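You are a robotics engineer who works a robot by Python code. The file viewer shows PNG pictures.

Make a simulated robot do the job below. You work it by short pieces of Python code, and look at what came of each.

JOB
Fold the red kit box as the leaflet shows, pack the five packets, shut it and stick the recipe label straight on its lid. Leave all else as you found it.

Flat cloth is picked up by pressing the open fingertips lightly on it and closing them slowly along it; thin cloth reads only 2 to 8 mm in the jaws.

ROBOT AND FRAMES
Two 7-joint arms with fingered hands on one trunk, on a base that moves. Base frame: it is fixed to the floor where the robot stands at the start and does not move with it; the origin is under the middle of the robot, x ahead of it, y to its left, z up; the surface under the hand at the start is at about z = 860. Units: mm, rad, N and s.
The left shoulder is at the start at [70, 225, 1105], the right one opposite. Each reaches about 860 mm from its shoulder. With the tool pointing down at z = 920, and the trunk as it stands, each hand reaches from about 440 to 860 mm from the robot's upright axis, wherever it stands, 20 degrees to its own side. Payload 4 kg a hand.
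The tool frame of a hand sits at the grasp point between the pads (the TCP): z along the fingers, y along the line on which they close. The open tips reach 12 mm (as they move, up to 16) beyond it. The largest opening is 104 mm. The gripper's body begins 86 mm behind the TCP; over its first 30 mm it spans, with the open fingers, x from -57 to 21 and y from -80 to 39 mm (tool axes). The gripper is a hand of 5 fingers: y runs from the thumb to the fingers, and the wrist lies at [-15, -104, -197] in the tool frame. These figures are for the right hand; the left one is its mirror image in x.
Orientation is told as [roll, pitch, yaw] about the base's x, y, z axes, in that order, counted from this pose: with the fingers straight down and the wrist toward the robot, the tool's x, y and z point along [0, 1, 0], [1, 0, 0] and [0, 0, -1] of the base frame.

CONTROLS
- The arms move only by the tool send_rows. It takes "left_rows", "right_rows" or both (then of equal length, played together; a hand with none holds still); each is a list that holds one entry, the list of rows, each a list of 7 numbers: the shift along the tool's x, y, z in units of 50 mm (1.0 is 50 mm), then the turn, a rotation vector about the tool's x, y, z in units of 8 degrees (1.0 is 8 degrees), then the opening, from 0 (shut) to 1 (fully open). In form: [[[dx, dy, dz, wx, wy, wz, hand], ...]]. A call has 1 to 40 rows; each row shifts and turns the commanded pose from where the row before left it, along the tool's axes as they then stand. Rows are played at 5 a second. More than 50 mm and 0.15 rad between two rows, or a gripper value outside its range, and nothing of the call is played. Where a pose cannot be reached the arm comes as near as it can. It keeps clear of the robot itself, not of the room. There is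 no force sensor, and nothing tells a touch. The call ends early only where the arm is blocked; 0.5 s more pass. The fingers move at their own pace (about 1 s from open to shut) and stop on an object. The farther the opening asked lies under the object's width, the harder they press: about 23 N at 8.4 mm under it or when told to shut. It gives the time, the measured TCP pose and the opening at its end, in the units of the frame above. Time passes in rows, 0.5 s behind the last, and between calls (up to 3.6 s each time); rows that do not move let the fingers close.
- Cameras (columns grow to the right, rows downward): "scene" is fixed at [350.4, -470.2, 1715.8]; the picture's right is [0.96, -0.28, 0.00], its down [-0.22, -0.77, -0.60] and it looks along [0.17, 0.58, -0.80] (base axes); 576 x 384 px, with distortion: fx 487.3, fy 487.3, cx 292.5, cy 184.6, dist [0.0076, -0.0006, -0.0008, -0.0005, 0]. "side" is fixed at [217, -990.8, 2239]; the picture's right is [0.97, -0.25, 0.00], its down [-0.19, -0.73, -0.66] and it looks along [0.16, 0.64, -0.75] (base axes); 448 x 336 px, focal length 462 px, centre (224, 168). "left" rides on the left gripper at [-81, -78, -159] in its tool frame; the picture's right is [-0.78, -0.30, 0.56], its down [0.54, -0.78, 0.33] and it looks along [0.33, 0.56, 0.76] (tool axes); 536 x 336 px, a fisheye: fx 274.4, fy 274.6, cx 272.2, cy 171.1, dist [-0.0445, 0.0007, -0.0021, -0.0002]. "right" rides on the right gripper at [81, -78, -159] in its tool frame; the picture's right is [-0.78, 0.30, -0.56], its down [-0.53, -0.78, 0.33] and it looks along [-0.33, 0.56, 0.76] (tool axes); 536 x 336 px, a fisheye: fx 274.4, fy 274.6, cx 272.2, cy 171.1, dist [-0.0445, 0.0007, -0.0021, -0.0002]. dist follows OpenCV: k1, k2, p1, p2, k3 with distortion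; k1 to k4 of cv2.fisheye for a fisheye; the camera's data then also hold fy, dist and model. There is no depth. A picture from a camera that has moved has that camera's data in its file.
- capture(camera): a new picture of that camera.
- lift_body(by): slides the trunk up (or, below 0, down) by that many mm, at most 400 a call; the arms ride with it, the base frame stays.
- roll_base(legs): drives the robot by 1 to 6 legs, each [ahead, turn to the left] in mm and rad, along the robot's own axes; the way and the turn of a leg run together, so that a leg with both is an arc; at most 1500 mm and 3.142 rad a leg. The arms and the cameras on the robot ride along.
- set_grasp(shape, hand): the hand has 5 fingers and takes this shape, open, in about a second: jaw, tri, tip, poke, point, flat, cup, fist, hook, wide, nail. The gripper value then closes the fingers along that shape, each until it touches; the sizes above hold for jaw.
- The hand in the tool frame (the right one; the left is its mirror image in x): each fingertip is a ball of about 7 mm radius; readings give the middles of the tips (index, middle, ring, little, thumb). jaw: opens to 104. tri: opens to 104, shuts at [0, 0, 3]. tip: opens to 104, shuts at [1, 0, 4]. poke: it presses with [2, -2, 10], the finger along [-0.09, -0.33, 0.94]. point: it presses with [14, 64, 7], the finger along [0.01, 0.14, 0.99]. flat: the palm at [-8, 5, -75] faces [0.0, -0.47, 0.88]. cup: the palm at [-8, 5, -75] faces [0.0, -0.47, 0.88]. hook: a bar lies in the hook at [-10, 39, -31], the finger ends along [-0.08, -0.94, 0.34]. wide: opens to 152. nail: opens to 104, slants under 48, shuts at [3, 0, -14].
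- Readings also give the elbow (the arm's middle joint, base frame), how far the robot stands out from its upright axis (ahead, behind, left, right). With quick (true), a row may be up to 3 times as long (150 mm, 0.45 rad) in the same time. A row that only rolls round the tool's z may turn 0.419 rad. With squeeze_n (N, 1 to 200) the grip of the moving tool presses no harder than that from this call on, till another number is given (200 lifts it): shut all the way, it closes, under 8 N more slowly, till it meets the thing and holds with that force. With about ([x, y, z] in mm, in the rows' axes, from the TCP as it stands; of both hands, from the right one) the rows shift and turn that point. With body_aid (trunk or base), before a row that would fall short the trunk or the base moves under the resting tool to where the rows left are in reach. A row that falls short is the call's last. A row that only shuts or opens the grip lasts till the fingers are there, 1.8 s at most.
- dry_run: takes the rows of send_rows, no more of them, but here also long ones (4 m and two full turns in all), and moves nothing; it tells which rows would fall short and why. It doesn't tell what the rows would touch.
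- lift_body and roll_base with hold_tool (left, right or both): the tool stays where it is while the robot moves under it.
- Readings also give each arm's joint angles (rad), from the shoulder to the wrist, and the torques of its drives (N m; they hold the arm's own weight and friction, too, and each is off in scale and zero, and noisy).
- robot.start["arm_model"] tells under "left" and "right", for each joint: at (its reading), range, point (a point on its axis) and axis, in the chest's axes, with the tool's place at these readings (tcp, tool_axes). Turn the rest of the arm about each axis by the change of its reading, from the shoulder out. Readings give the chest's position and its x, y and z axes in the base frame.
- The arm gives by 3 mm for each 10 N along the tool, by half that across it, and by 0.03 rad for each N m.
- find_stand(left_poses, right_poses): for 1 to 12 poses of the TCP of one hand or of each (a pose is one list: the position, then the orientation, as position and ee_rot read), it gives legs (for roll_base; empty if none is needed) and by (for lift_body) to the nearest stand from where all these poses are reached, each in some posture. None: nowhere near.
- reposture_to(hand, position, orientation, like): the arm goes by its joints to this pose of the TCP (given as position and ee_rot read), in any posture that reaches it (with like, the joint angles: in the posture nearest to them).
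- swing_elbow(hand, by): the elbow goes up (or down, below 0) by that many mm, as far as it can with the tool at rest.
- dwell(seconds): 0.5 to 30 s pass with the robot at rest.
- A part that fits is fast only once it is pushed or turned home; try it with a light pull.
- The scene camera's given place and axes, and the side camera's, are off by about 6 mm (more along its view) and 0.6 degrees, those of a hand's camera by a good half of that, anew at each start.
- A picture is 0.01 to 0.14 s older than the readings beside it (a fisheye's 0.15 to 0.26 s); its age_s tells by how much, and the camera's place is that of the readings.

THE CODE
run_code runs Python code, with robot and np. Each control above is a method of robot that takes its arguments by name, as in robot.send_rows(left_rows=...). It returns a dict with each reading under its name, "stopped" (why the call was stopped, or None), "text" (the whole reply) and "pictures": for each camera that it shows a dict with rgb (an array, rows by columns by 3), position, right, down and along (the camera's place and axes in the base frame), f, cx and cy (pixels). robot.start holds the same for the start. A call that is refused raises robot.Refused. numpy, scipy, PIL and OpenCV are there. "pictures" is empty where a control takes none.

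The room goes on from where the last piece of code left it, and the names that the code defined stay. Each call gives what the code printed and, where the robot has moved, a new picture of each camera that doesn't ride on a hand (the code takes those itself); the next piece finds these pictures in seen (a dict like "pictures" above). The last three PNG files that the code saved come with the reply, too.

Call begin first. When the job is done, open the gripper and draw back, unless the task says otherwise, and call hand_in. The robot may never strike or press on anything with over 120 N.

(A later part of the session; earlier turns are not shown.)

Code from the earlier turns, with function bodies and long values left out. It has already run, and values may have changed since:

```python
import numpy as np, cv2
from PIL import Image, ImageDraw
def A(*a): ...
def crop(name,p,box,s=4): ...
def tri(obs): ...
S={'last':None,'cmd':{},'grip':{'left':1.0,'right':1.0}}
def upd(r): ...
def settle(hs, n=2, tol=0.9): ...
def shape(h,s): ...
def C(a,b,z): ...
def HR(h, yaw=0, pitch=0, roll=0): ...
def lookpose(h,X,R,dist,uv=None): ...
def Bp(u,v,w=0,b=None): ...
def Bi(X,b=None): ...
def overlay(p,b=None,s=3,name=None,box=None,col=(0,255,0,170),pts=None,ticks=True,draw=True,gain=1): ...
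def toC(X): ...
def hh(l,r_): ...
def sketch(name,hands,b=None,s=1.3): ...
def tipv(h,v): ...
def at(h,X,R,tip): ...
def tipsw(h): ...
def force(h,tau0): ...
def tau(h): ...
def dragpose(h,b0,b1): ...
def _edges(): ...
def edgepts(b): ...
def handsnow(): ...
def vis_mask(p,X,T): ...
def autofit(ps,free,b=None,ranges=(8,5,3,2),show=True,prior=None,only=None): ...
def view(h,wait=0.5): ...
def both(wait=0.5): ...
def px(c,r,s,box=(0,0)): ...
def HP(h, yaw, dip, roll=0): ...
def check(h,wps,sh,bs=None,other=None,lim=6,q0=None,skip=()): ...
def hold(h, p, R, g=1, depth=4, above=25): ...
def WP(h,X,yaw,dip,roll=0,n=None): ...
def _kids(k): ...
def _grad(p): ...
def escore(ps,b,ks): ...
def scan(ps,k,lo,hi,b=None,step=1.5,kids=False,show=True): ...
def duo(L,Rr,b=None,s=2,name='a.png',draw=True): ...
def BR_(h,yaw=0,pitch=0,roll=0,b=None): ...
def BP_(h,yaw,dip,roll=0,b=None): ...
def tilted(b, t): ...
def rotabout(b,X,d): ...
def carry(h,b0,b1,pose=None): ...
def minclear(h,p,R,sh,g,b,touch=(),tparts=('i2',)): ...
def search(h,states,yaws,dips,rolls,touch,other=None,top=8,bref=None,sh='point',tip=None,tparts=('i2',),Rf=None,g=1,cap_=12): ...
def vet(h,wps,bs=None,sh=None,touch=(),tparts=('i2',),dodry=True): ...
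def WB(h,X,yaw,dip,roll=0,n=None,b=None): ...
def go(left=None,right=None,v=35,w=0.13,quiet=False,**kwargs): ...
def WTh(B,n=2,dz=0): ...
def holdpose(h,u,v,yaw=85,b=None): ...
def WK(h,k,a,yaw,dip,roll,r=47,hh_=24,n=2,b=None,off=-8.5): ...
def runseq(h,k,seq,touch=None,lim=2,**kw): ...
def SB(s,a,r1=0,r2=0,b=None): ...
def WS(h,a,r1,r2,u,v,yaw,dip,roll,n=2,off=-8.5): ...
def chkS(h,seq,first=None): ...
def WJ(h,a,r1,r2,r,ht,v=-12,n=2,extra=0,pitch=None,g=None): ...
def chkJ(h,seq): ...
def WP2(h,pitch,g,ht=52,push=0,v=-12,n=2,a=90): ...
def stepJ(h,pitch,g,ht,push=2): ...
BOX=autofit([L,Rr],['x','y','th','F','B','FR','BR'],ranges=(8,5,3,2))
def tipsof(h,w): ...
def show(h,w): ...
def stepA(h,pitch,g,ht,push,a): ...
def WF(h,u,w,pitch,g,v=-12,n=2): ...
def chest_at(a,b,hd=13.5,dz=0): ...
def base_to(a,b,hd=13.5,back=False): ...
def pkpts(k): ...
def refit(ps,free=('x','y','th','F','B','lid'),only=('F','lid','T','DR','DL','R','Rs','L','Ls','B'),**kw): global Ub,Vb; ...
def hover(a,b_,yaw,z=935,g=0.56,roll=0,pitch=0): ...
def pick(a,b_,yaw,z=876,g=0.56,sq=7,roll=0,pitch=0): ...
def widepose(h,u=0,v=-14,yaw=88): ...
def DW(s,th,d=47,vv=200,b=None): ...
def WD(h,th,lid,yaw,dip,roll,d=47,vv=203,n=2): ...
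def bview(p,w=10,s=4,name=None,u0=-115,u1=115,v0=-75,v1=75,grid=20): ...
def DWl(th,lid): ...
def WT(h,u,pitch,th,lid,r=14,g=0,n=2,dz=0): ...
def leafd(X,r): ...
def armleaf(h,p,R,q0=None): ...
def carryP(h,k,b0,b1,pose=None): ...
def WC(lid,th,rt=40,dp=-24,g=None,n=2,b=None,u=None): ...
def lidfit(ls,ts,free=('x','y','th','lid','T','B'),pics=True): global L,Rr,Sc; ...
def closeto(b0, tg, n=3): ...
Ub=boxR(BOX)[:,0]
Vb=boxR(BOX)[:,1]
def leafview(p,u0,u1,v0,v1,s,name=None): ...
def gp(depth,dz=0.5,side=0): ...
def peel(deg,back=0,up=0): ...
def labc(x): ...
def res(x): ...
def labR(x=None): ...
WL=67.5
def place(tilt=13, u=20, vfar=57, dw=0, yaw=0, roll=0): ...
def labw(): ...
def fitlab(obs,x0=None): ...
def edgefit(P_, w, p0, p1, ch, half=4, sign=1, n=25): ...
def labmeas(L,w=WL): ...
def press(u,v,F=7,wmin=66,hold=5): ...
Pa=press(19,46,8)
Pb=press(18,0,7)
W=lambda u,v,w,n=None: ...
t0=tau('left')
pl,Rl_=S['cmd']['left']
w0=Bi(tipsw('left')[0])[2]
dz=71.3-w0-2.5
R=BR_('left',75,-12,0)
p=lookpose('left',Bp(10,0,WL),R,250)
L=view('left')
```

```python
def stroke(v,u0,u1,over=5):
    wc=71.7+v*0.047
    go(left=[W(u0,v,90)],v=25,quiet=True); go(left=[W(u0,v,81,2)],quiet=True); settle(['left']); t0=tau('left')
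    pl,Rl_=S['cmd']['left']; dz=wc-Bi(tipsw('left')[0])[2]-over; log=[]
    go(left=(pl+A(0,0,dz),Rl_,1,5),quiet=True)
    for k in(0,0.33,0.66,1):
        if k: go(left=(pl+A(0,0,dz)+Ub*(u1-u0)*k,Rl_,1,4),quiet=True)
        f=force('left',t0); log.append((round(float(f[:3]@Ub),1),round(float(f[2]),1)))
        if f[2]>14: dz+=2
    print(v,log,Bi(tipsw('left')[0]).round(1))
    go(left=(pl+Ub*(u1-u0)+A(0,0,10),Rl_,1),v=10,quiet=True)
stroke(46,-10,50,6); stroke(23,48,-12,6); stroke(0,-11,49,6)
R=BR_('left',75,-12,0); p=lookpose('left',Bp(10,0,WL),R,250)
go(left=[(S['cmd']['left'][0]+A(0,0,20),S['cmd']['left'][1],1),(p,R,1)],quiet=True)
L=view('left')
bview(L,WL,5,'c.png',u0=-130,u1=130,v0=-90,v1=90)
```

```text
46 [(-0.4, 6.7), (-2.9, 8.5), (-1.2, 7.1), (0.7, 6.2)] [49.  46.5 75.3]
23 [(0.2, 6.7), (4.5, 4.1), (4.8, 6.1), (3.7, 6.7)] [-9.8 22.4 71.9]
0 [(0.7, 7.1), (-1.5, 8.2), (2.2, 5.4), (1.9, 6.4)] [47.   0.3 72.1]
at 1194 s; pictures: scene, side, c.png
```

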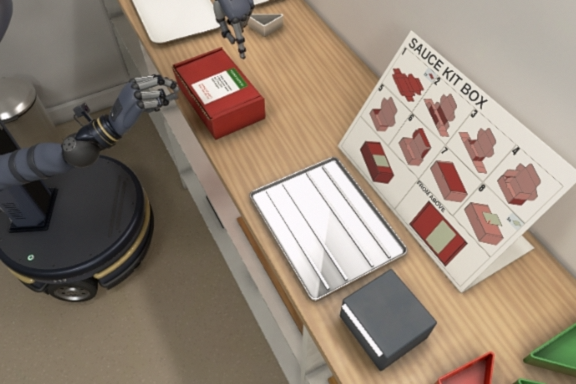

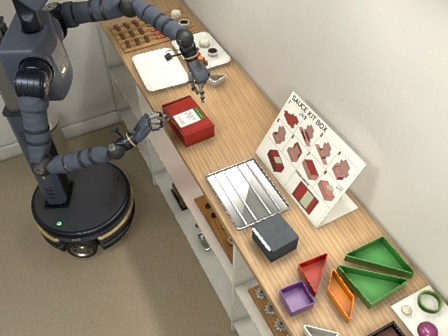

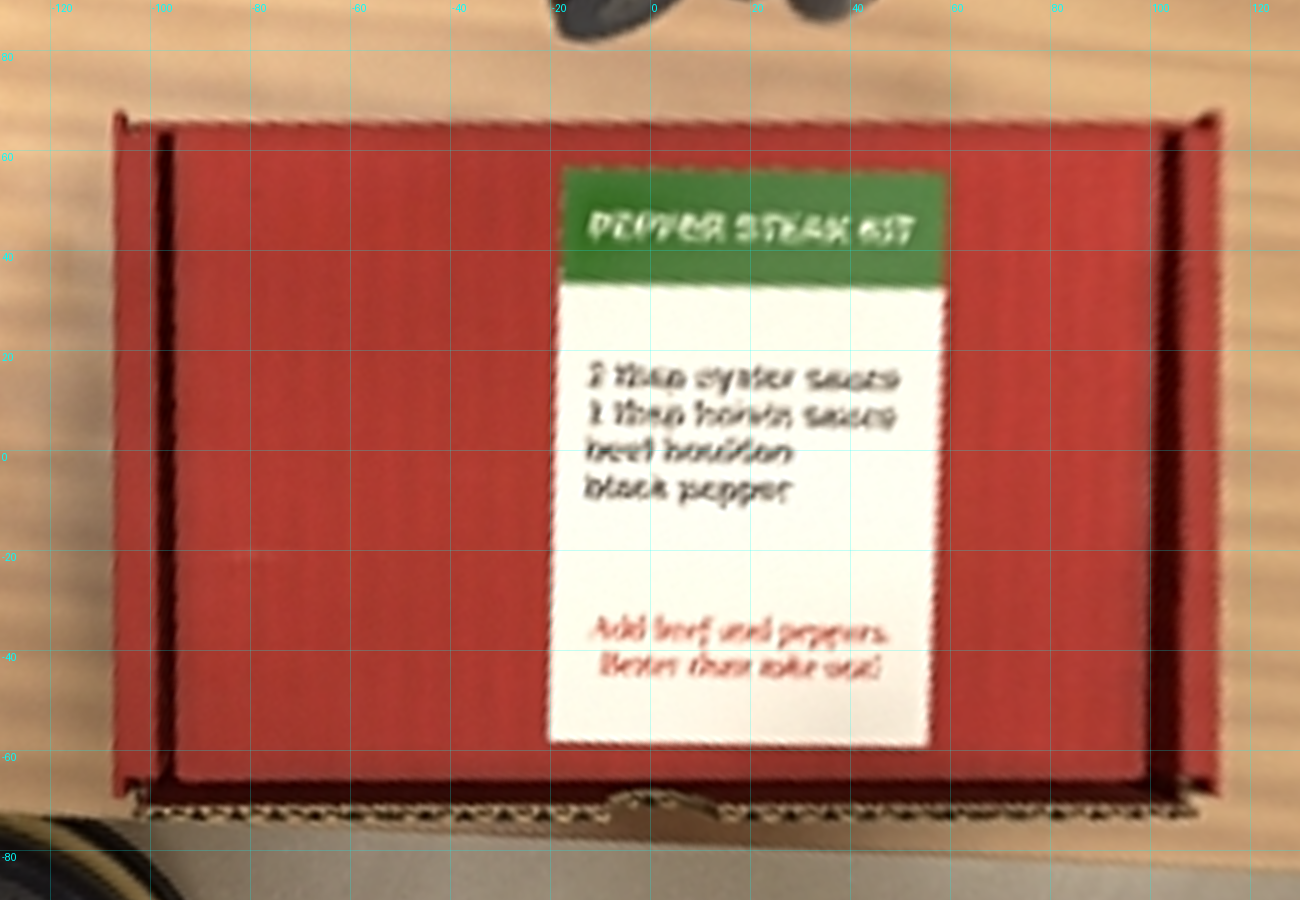

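```python
stroke(-23,47,-12,5.5); stroke(-45,-12,47,5.5)
Pa=press(18,12,12,wmin=61,hold=8)
R=BR_('left',75,-12,0); p=lookpose('left',Bp(10,0,WL),R,250)
go(left=[(S['cmd']['left'][0]+A(0,0,20),S['cmd']['left'][1],1),(p,R,1)],quiet=True)
L=view('left'); Rr=view('right')
labmeas(L)
bview(L,WL,5,'c.png',u0=-130,u1=130,v0=-90,v1=90); crop('l.png',L,(0,0,536,336),3); crop('r.png',Rr,(0,140,320,336),5)
```

```text
-23 [(1.8, 5.2), (6.4, 3.1), (6.7, 3.7), (5.7, 4.4)] [ -9.5 -21.5  71.5]
-45 [(0.1, 7.8), (-2.3, 9.1), (-0.2, 7.4), (-2.7, 8.7)] [ 42.9 -44.3  71.1]
(18, 12) [(75.5, 74.0, -0.8), (74.0, 72.8, 1.6), (72.5, 73.2, 4.5), (71.0, 73.2, 6.1), (69.5, 72.2, 7.4), (68.0, 72.6, 8.9), (66.5, 72.5, 12.5)] [ 0.1  2.4 10.6] [17.3 13.1 72.7]
header (-0.87, array([19.5, 34.1]), 0.09)
near (-0.82, array([ 17. , -57.2]), 0.05)
lab left (88.73, array([-20.1, -10. ]), 0.08)
lab right (88.02, array([ 56.4, -10. ]), 0.11)
lid front (0.06, array([  0. , -64.4]), 0.1)
lid back (0.08, array([ 0., 67.]), 0.13)
lid left (90.27, array([-95.6,  -0. ]), 0.09)
lid right (88.42, array([99.6, -0. ]), 0.14)
at 1225 s; pictures: scene, side, c.png, l.png, r.png
```

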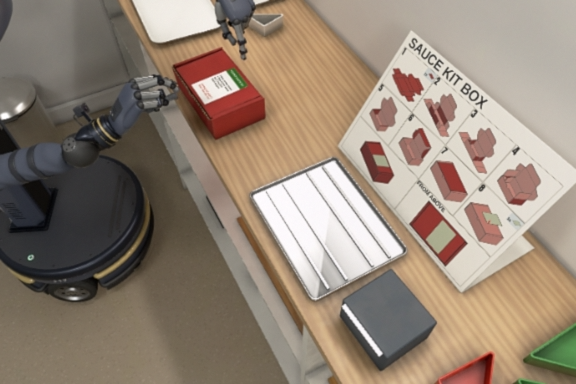

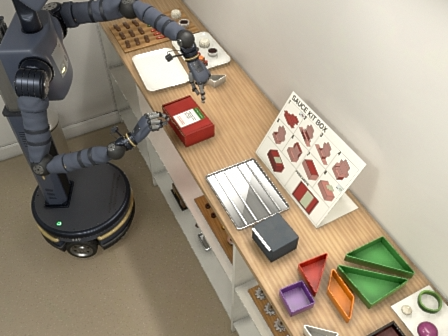

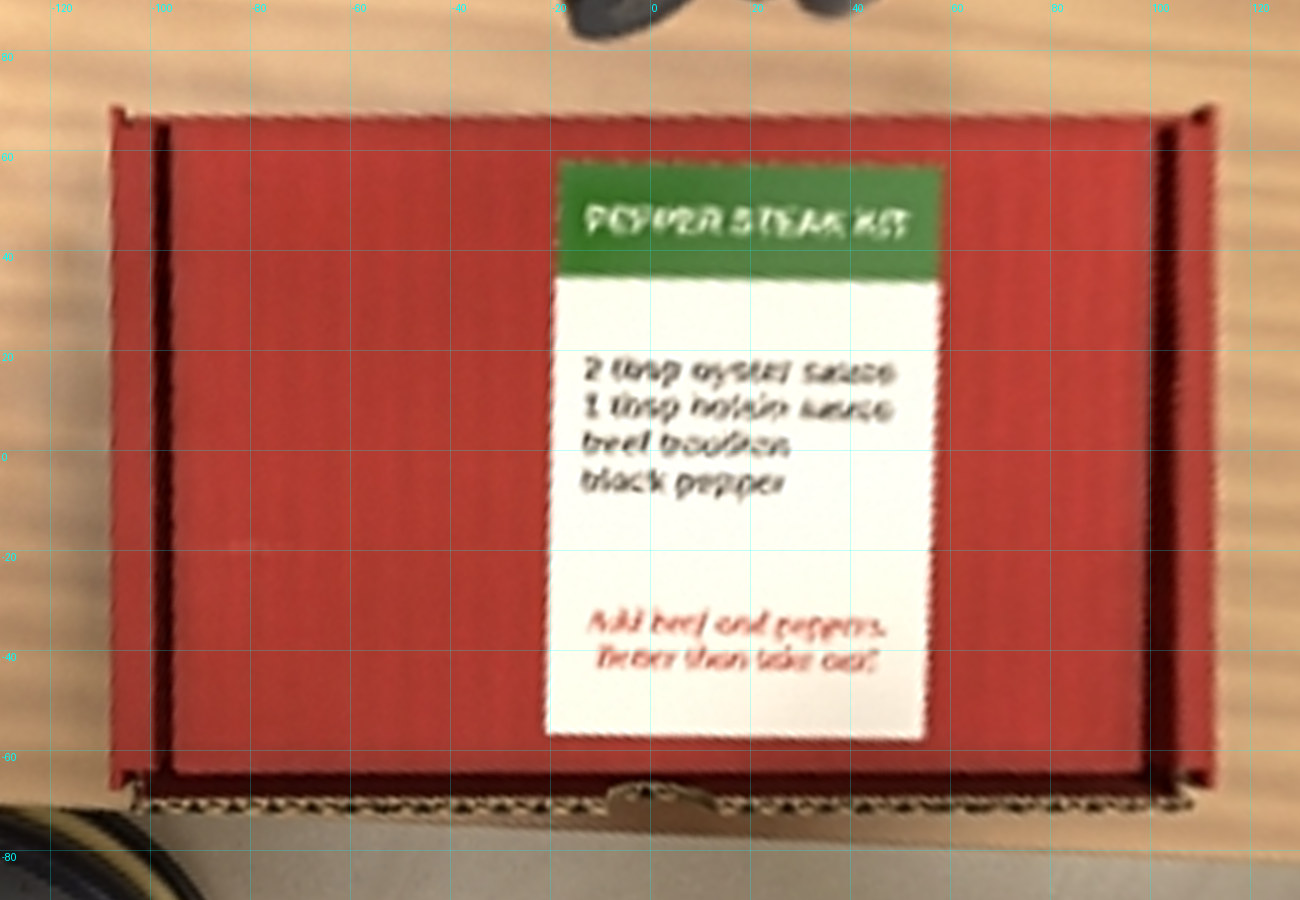

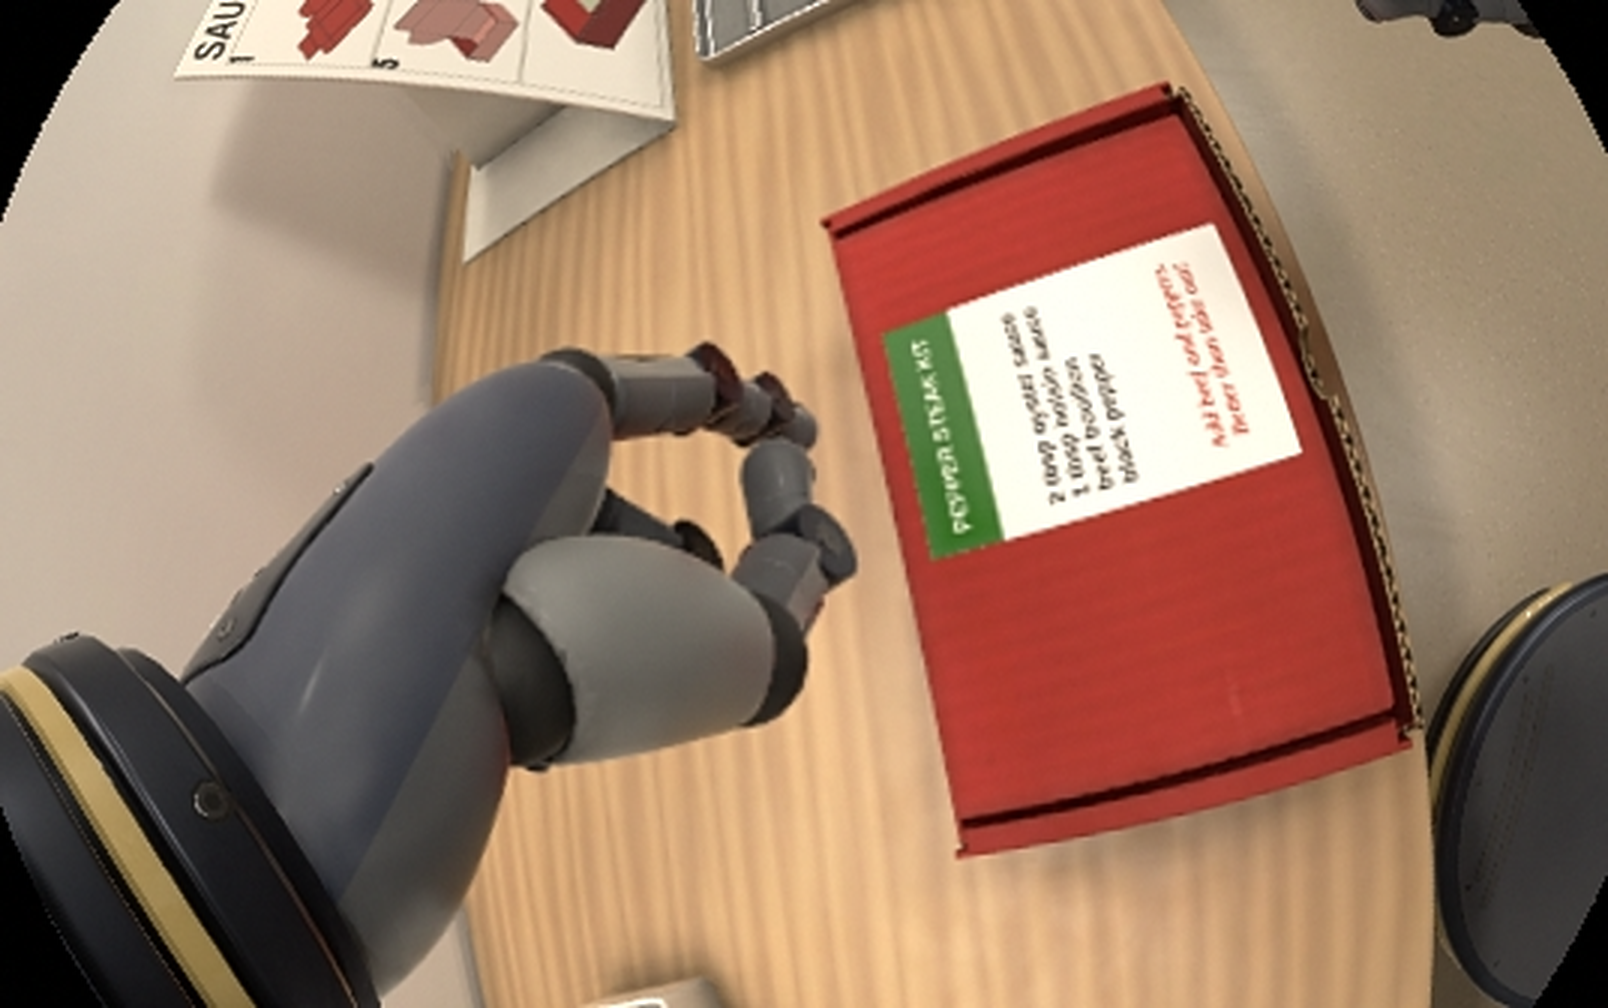

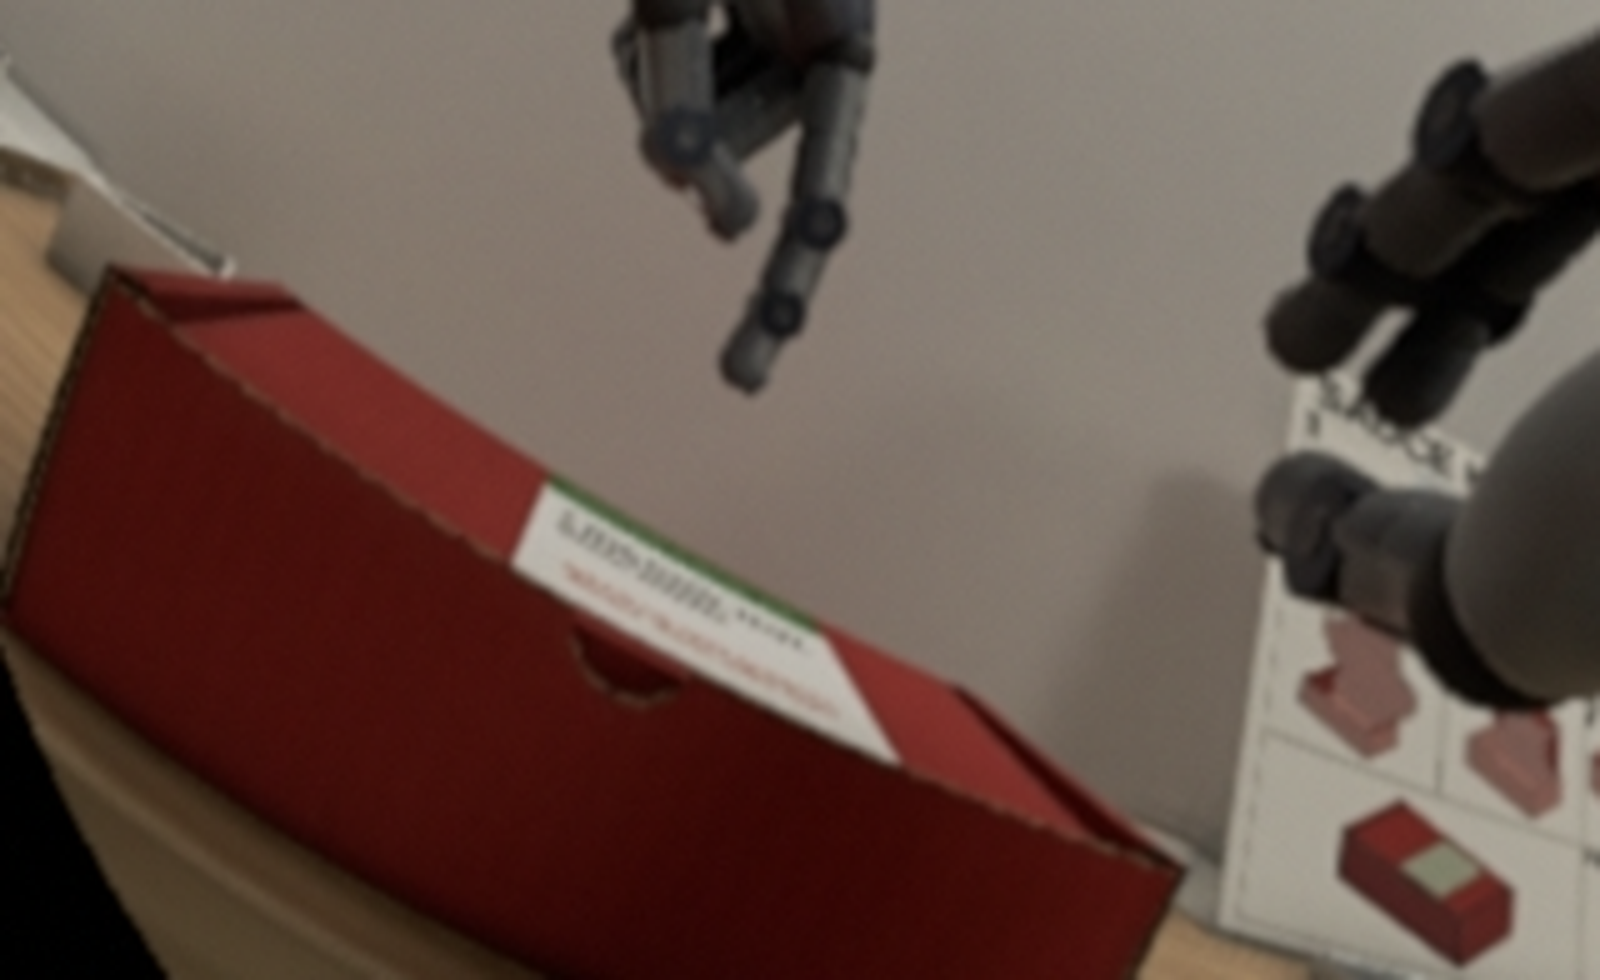

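```python
pc,Rc=S['cmd']['right']
wl=[(S['cmd']['left'][0]+A(0,0,60),S['cmd']['left'][1],1),(C(500,620,1150),HR('left',50,15),1)]
wr=[(pc+A(0,0,40),Rc,0.09),(C(400,150,1090),HR('right',-5,72),0.09)]
print(vet('left',wl),vet('right',wr))
go(left=wl,right=wr)
shape('left','jaw'); shape('right','jaw')
go(left=(*S['cmd']['left'],1,3),right=(*S['cmd']['right'],1,3),squeeze_n=200)
print(S['last']['left_gripper_width'],S['last']['right_gripper_width'])
upd(robot.dwell(seconds=15))
Sc=view('scene'); Sd=view('side')
p0=robot.start['pictures']; print(p0.keys())
a=np.hstack([p0['scene']['rgb'],Sc['rgb']]); b=np.hstack([p0['side']['rgb'],Sd['rgb']])
Image.fromarray(a).resize((1958,653),Image.LANCZOS).save('l.png'); Image.fromarray(b).resize((1971,739),Image.LANCZOS).save('r.png')
crop('c.png',Sc,(155,30,285,150),9)
```

```text
vet left min (58.9, 'lid:i2', 0) of 22 hands 172.2
vet right min (88.8, 'F:t2', 0) of 12 hands 166.2
58.9 88.8
left pos [ 342.1  718.2 1150.4] err [ 0.7 -1.4  0.4] rerr(deg) [0.1 0.2 0.4] w 96.0 q [ 2.41  0.91 -2.04  2.25  1.32 -0.88  1.09] el [ 156. 1118. 1340.]
right pos [ 356.8  238.1 1090.7] err [ 2.9 -1.1  0.7] rerr(deg) [0.  0.1 0.3] w 11.1 q [ 0.02  0.81  0.15  1.9   2.38 -0.2  -1.45] el [-153.  220.  960.]
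left pos [ 342.1  718.6 1150.4] err [ 0.7 -1.   0.4] rerr(deg) [0.1 0.2 0.4] w 98.5 q [ 2.41  0.91 -2.04  2.25  1.32 -0.88  1.09] el [ 156. 1118. 1340.]
right pos [ 356.7  238.6 1091.1] err [ 2.8 -0.6  1.1] rerr(deg) [-0.   0.   0.2] w 96.5 q [ 0.02  0.81  0.15  1.9   2.38 -0.2  -1.45] el [-153.  220.  960.]
98.5 96.5
dict_keys(['scene', 'right', 'left', 'side'])
at 1250 s; pictures: scene, side, l.png, r.png, c.png
```

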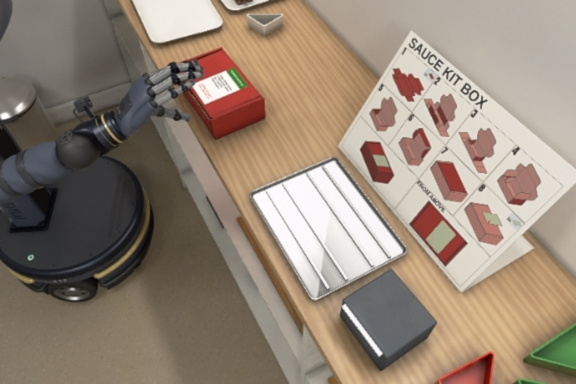

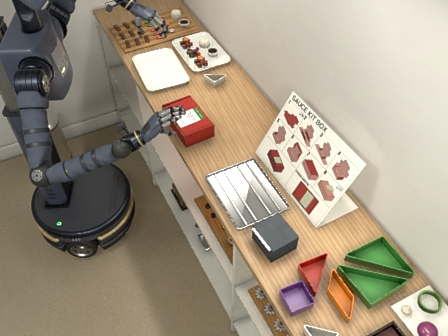

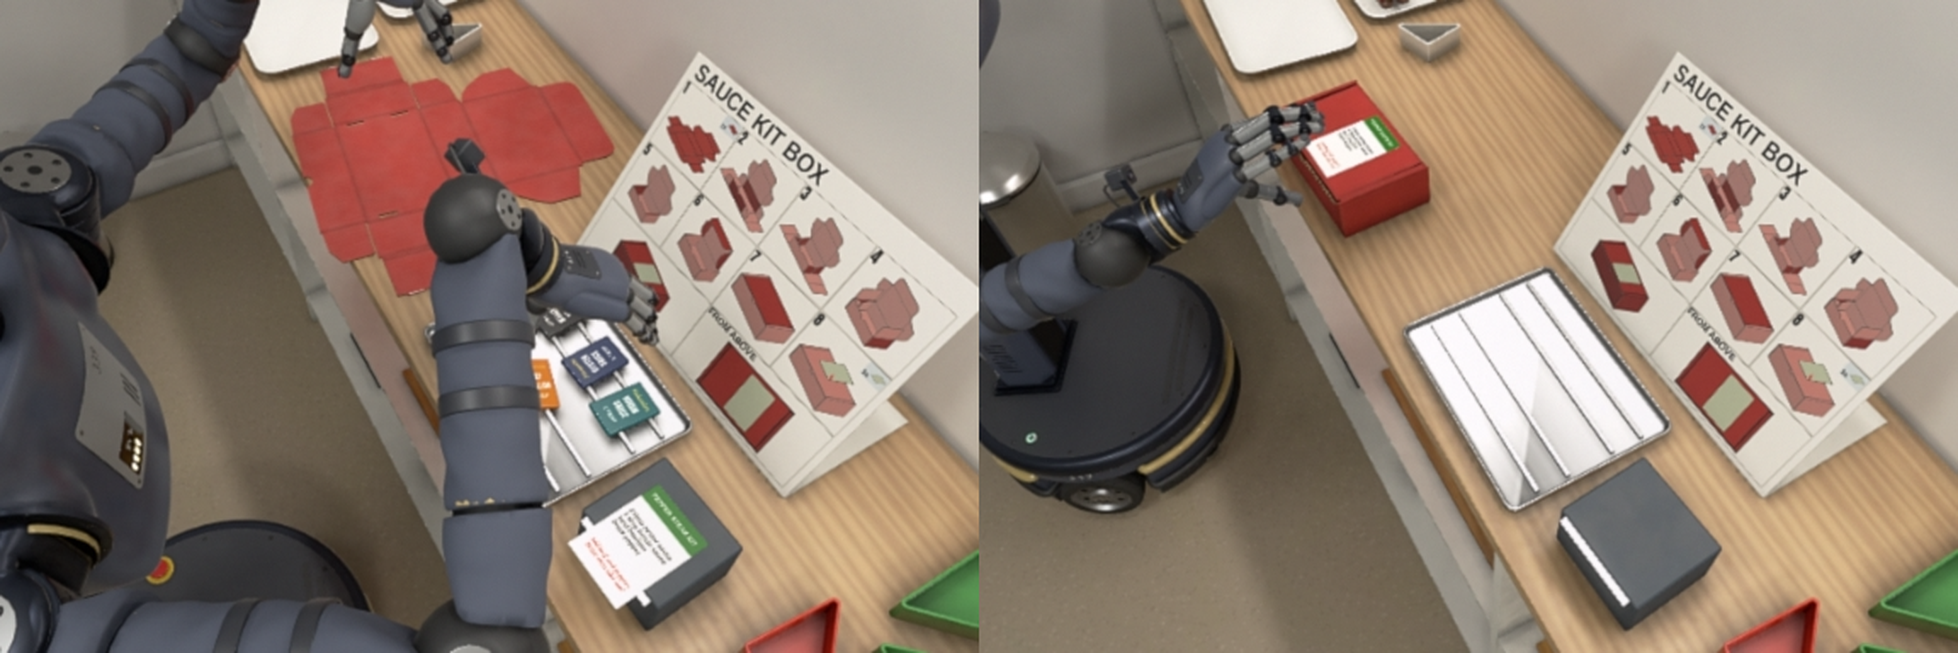

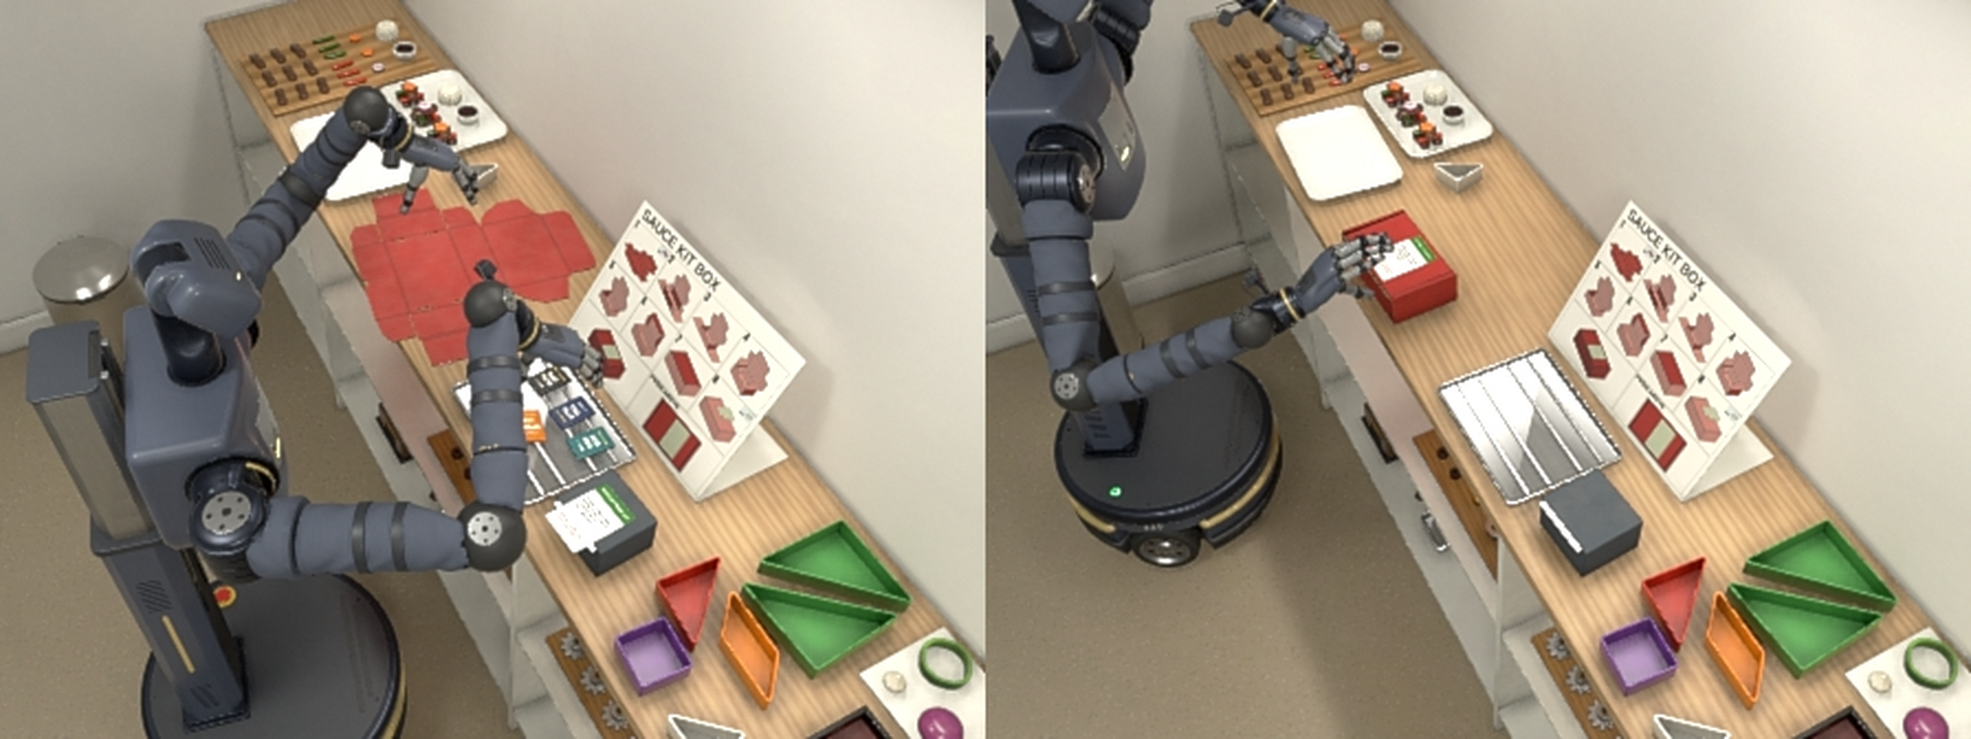

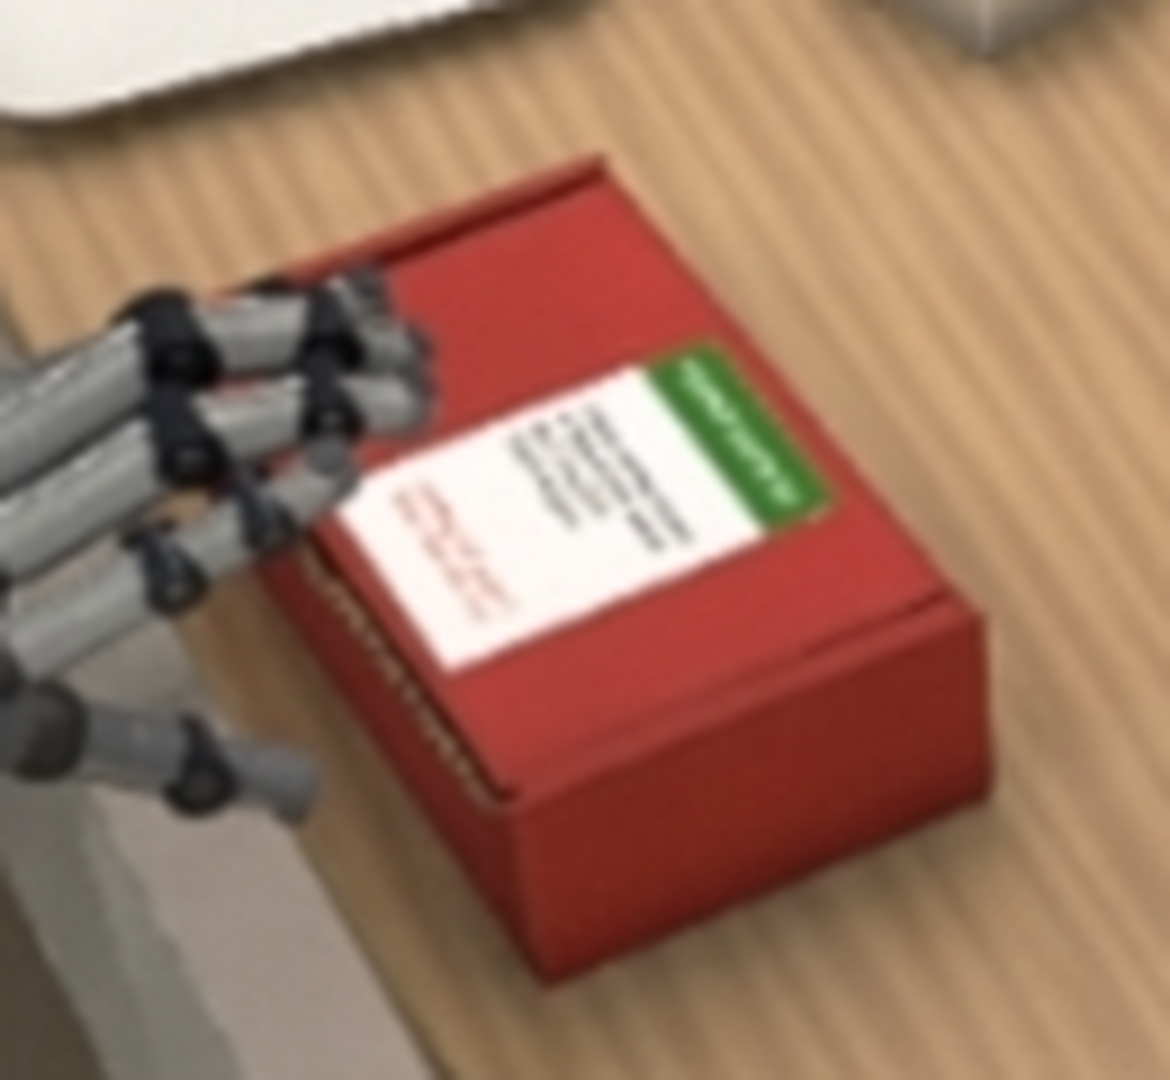

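```python
wr=[(C(340,80,1130),HR('right',-15,68),1)]
if vet('right',wr)>30: go(right=wr)
Sc=view('scene')
s0=p0['side']
try:
    s0=dict(Sd,rgb=s0['rgb'])
    X=tri([(s0,80/2.2,270/2.2),(Sc,8,95)]); print(X)
    Xb=X[0] if isinstance(X,tuple) else X
    print('bin',toC(Xb).round(),'dist to base',np.linalg.norm(Xb[:2]-A(*S['last']['robot x, y, heading'][:2])).round())
except Exception as e: print(e)
print(S['last']['stands out'],minclear('right',*S['cmd']['right'],'jaw',1,BOX),minclear('left',*S['cmd']['left'],'jaw',1,BOX))
crop('c.png',Sc,(0,0,576,384),3)
```

```text
vet right min (150.1, 'R:t2', 0) of 7 hands 430.8
right pos [ 315.3  156.9 1130.8] err [ 3.4 -0.3  0.8] rerr(deg) [0.2 0.3 0.1] w 96.5 q [-0.27  1.08  0.41  1.95  2.42 -0.01 -1.25] el [-207.  177. 1037.]
(array([-402.37 , 1372.174,  238.203]), [13.5, 13.5])
bin [ -71. 1428.  238.] dist to base 719.0
[604.0, 270.0, 549.0, 590.0] (228.6290521223294, 'tray:t2') (245.33900564127072, 'plate:t2')
at 1256 s; pictures: scene, side, c.png
```

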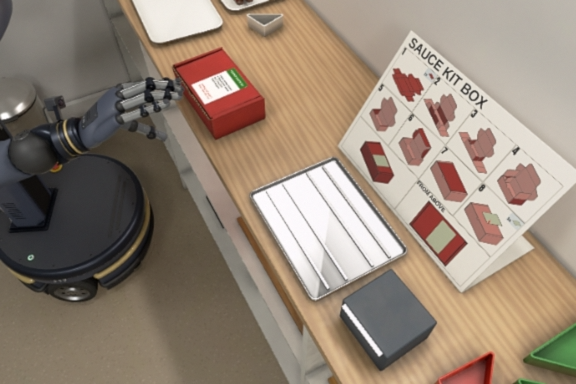

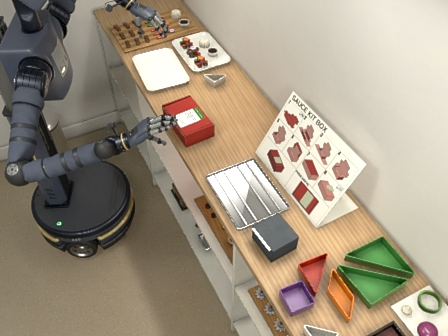

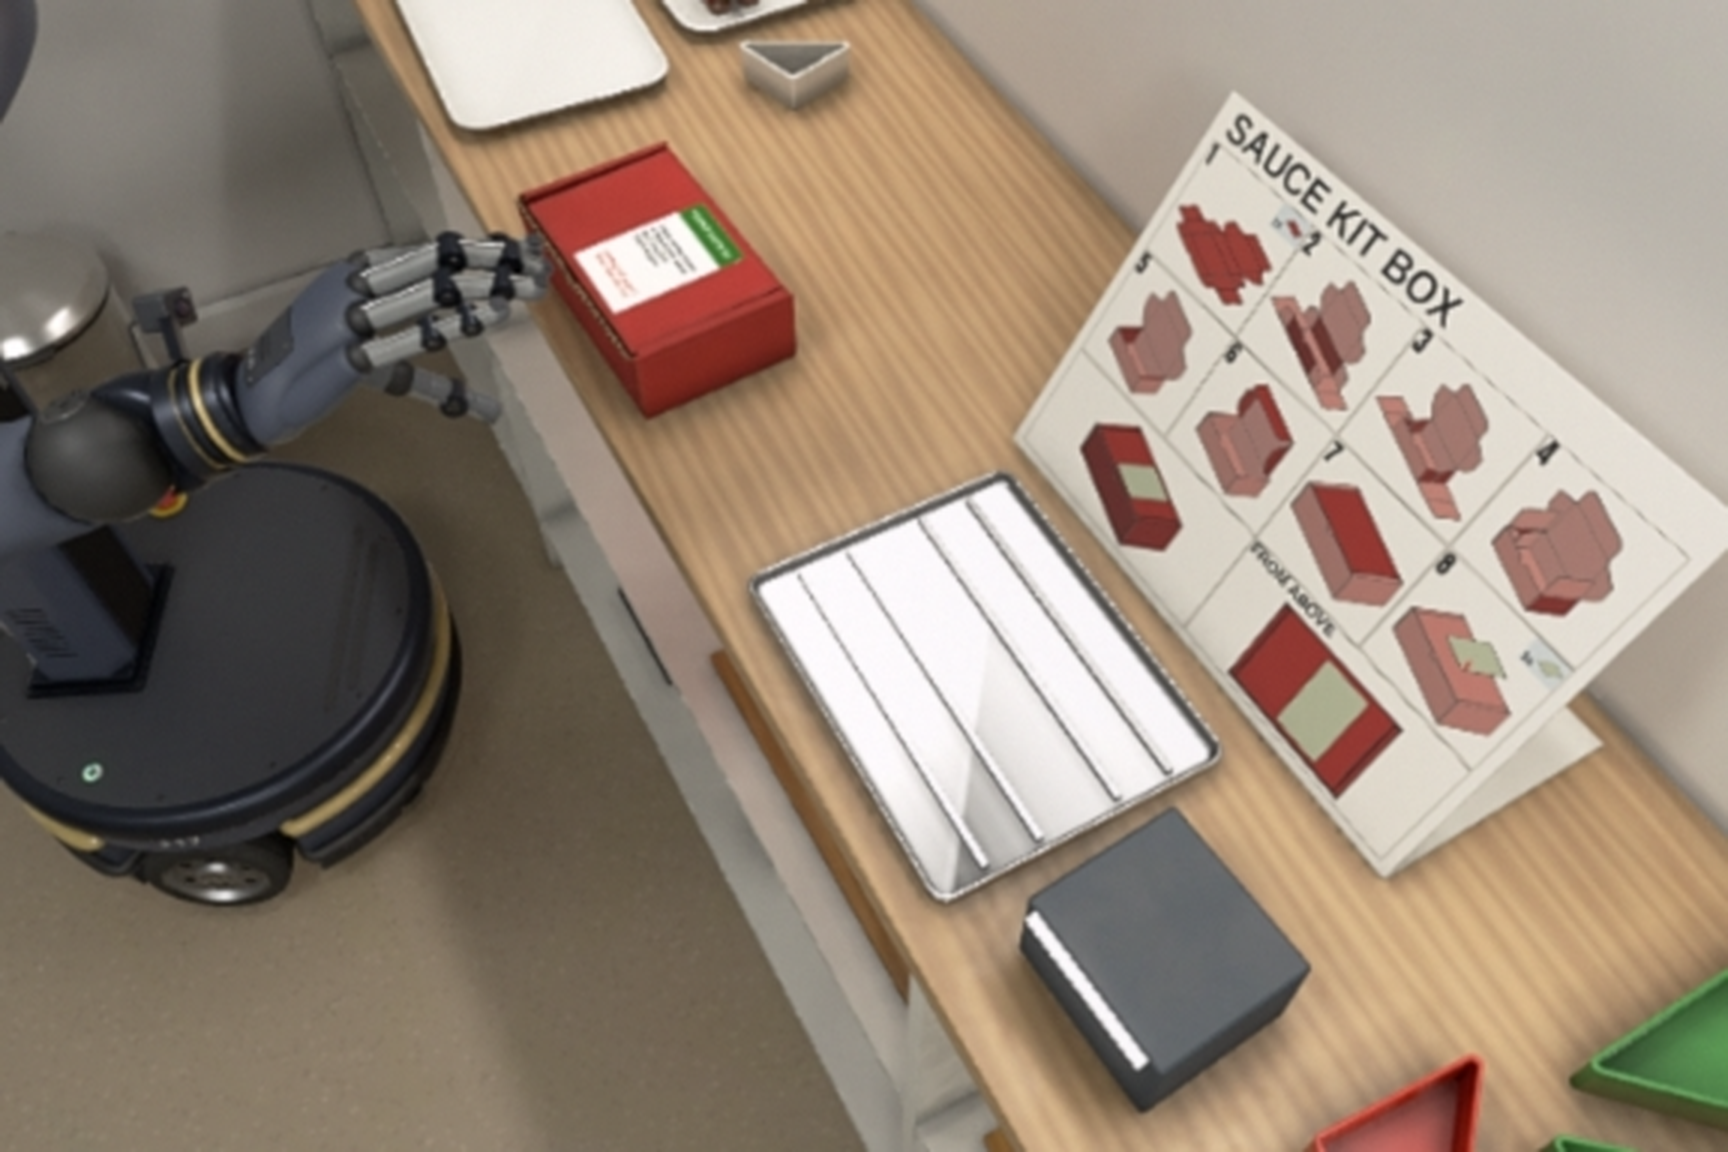

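Request:
hand_in()

```text
Handed in.
```

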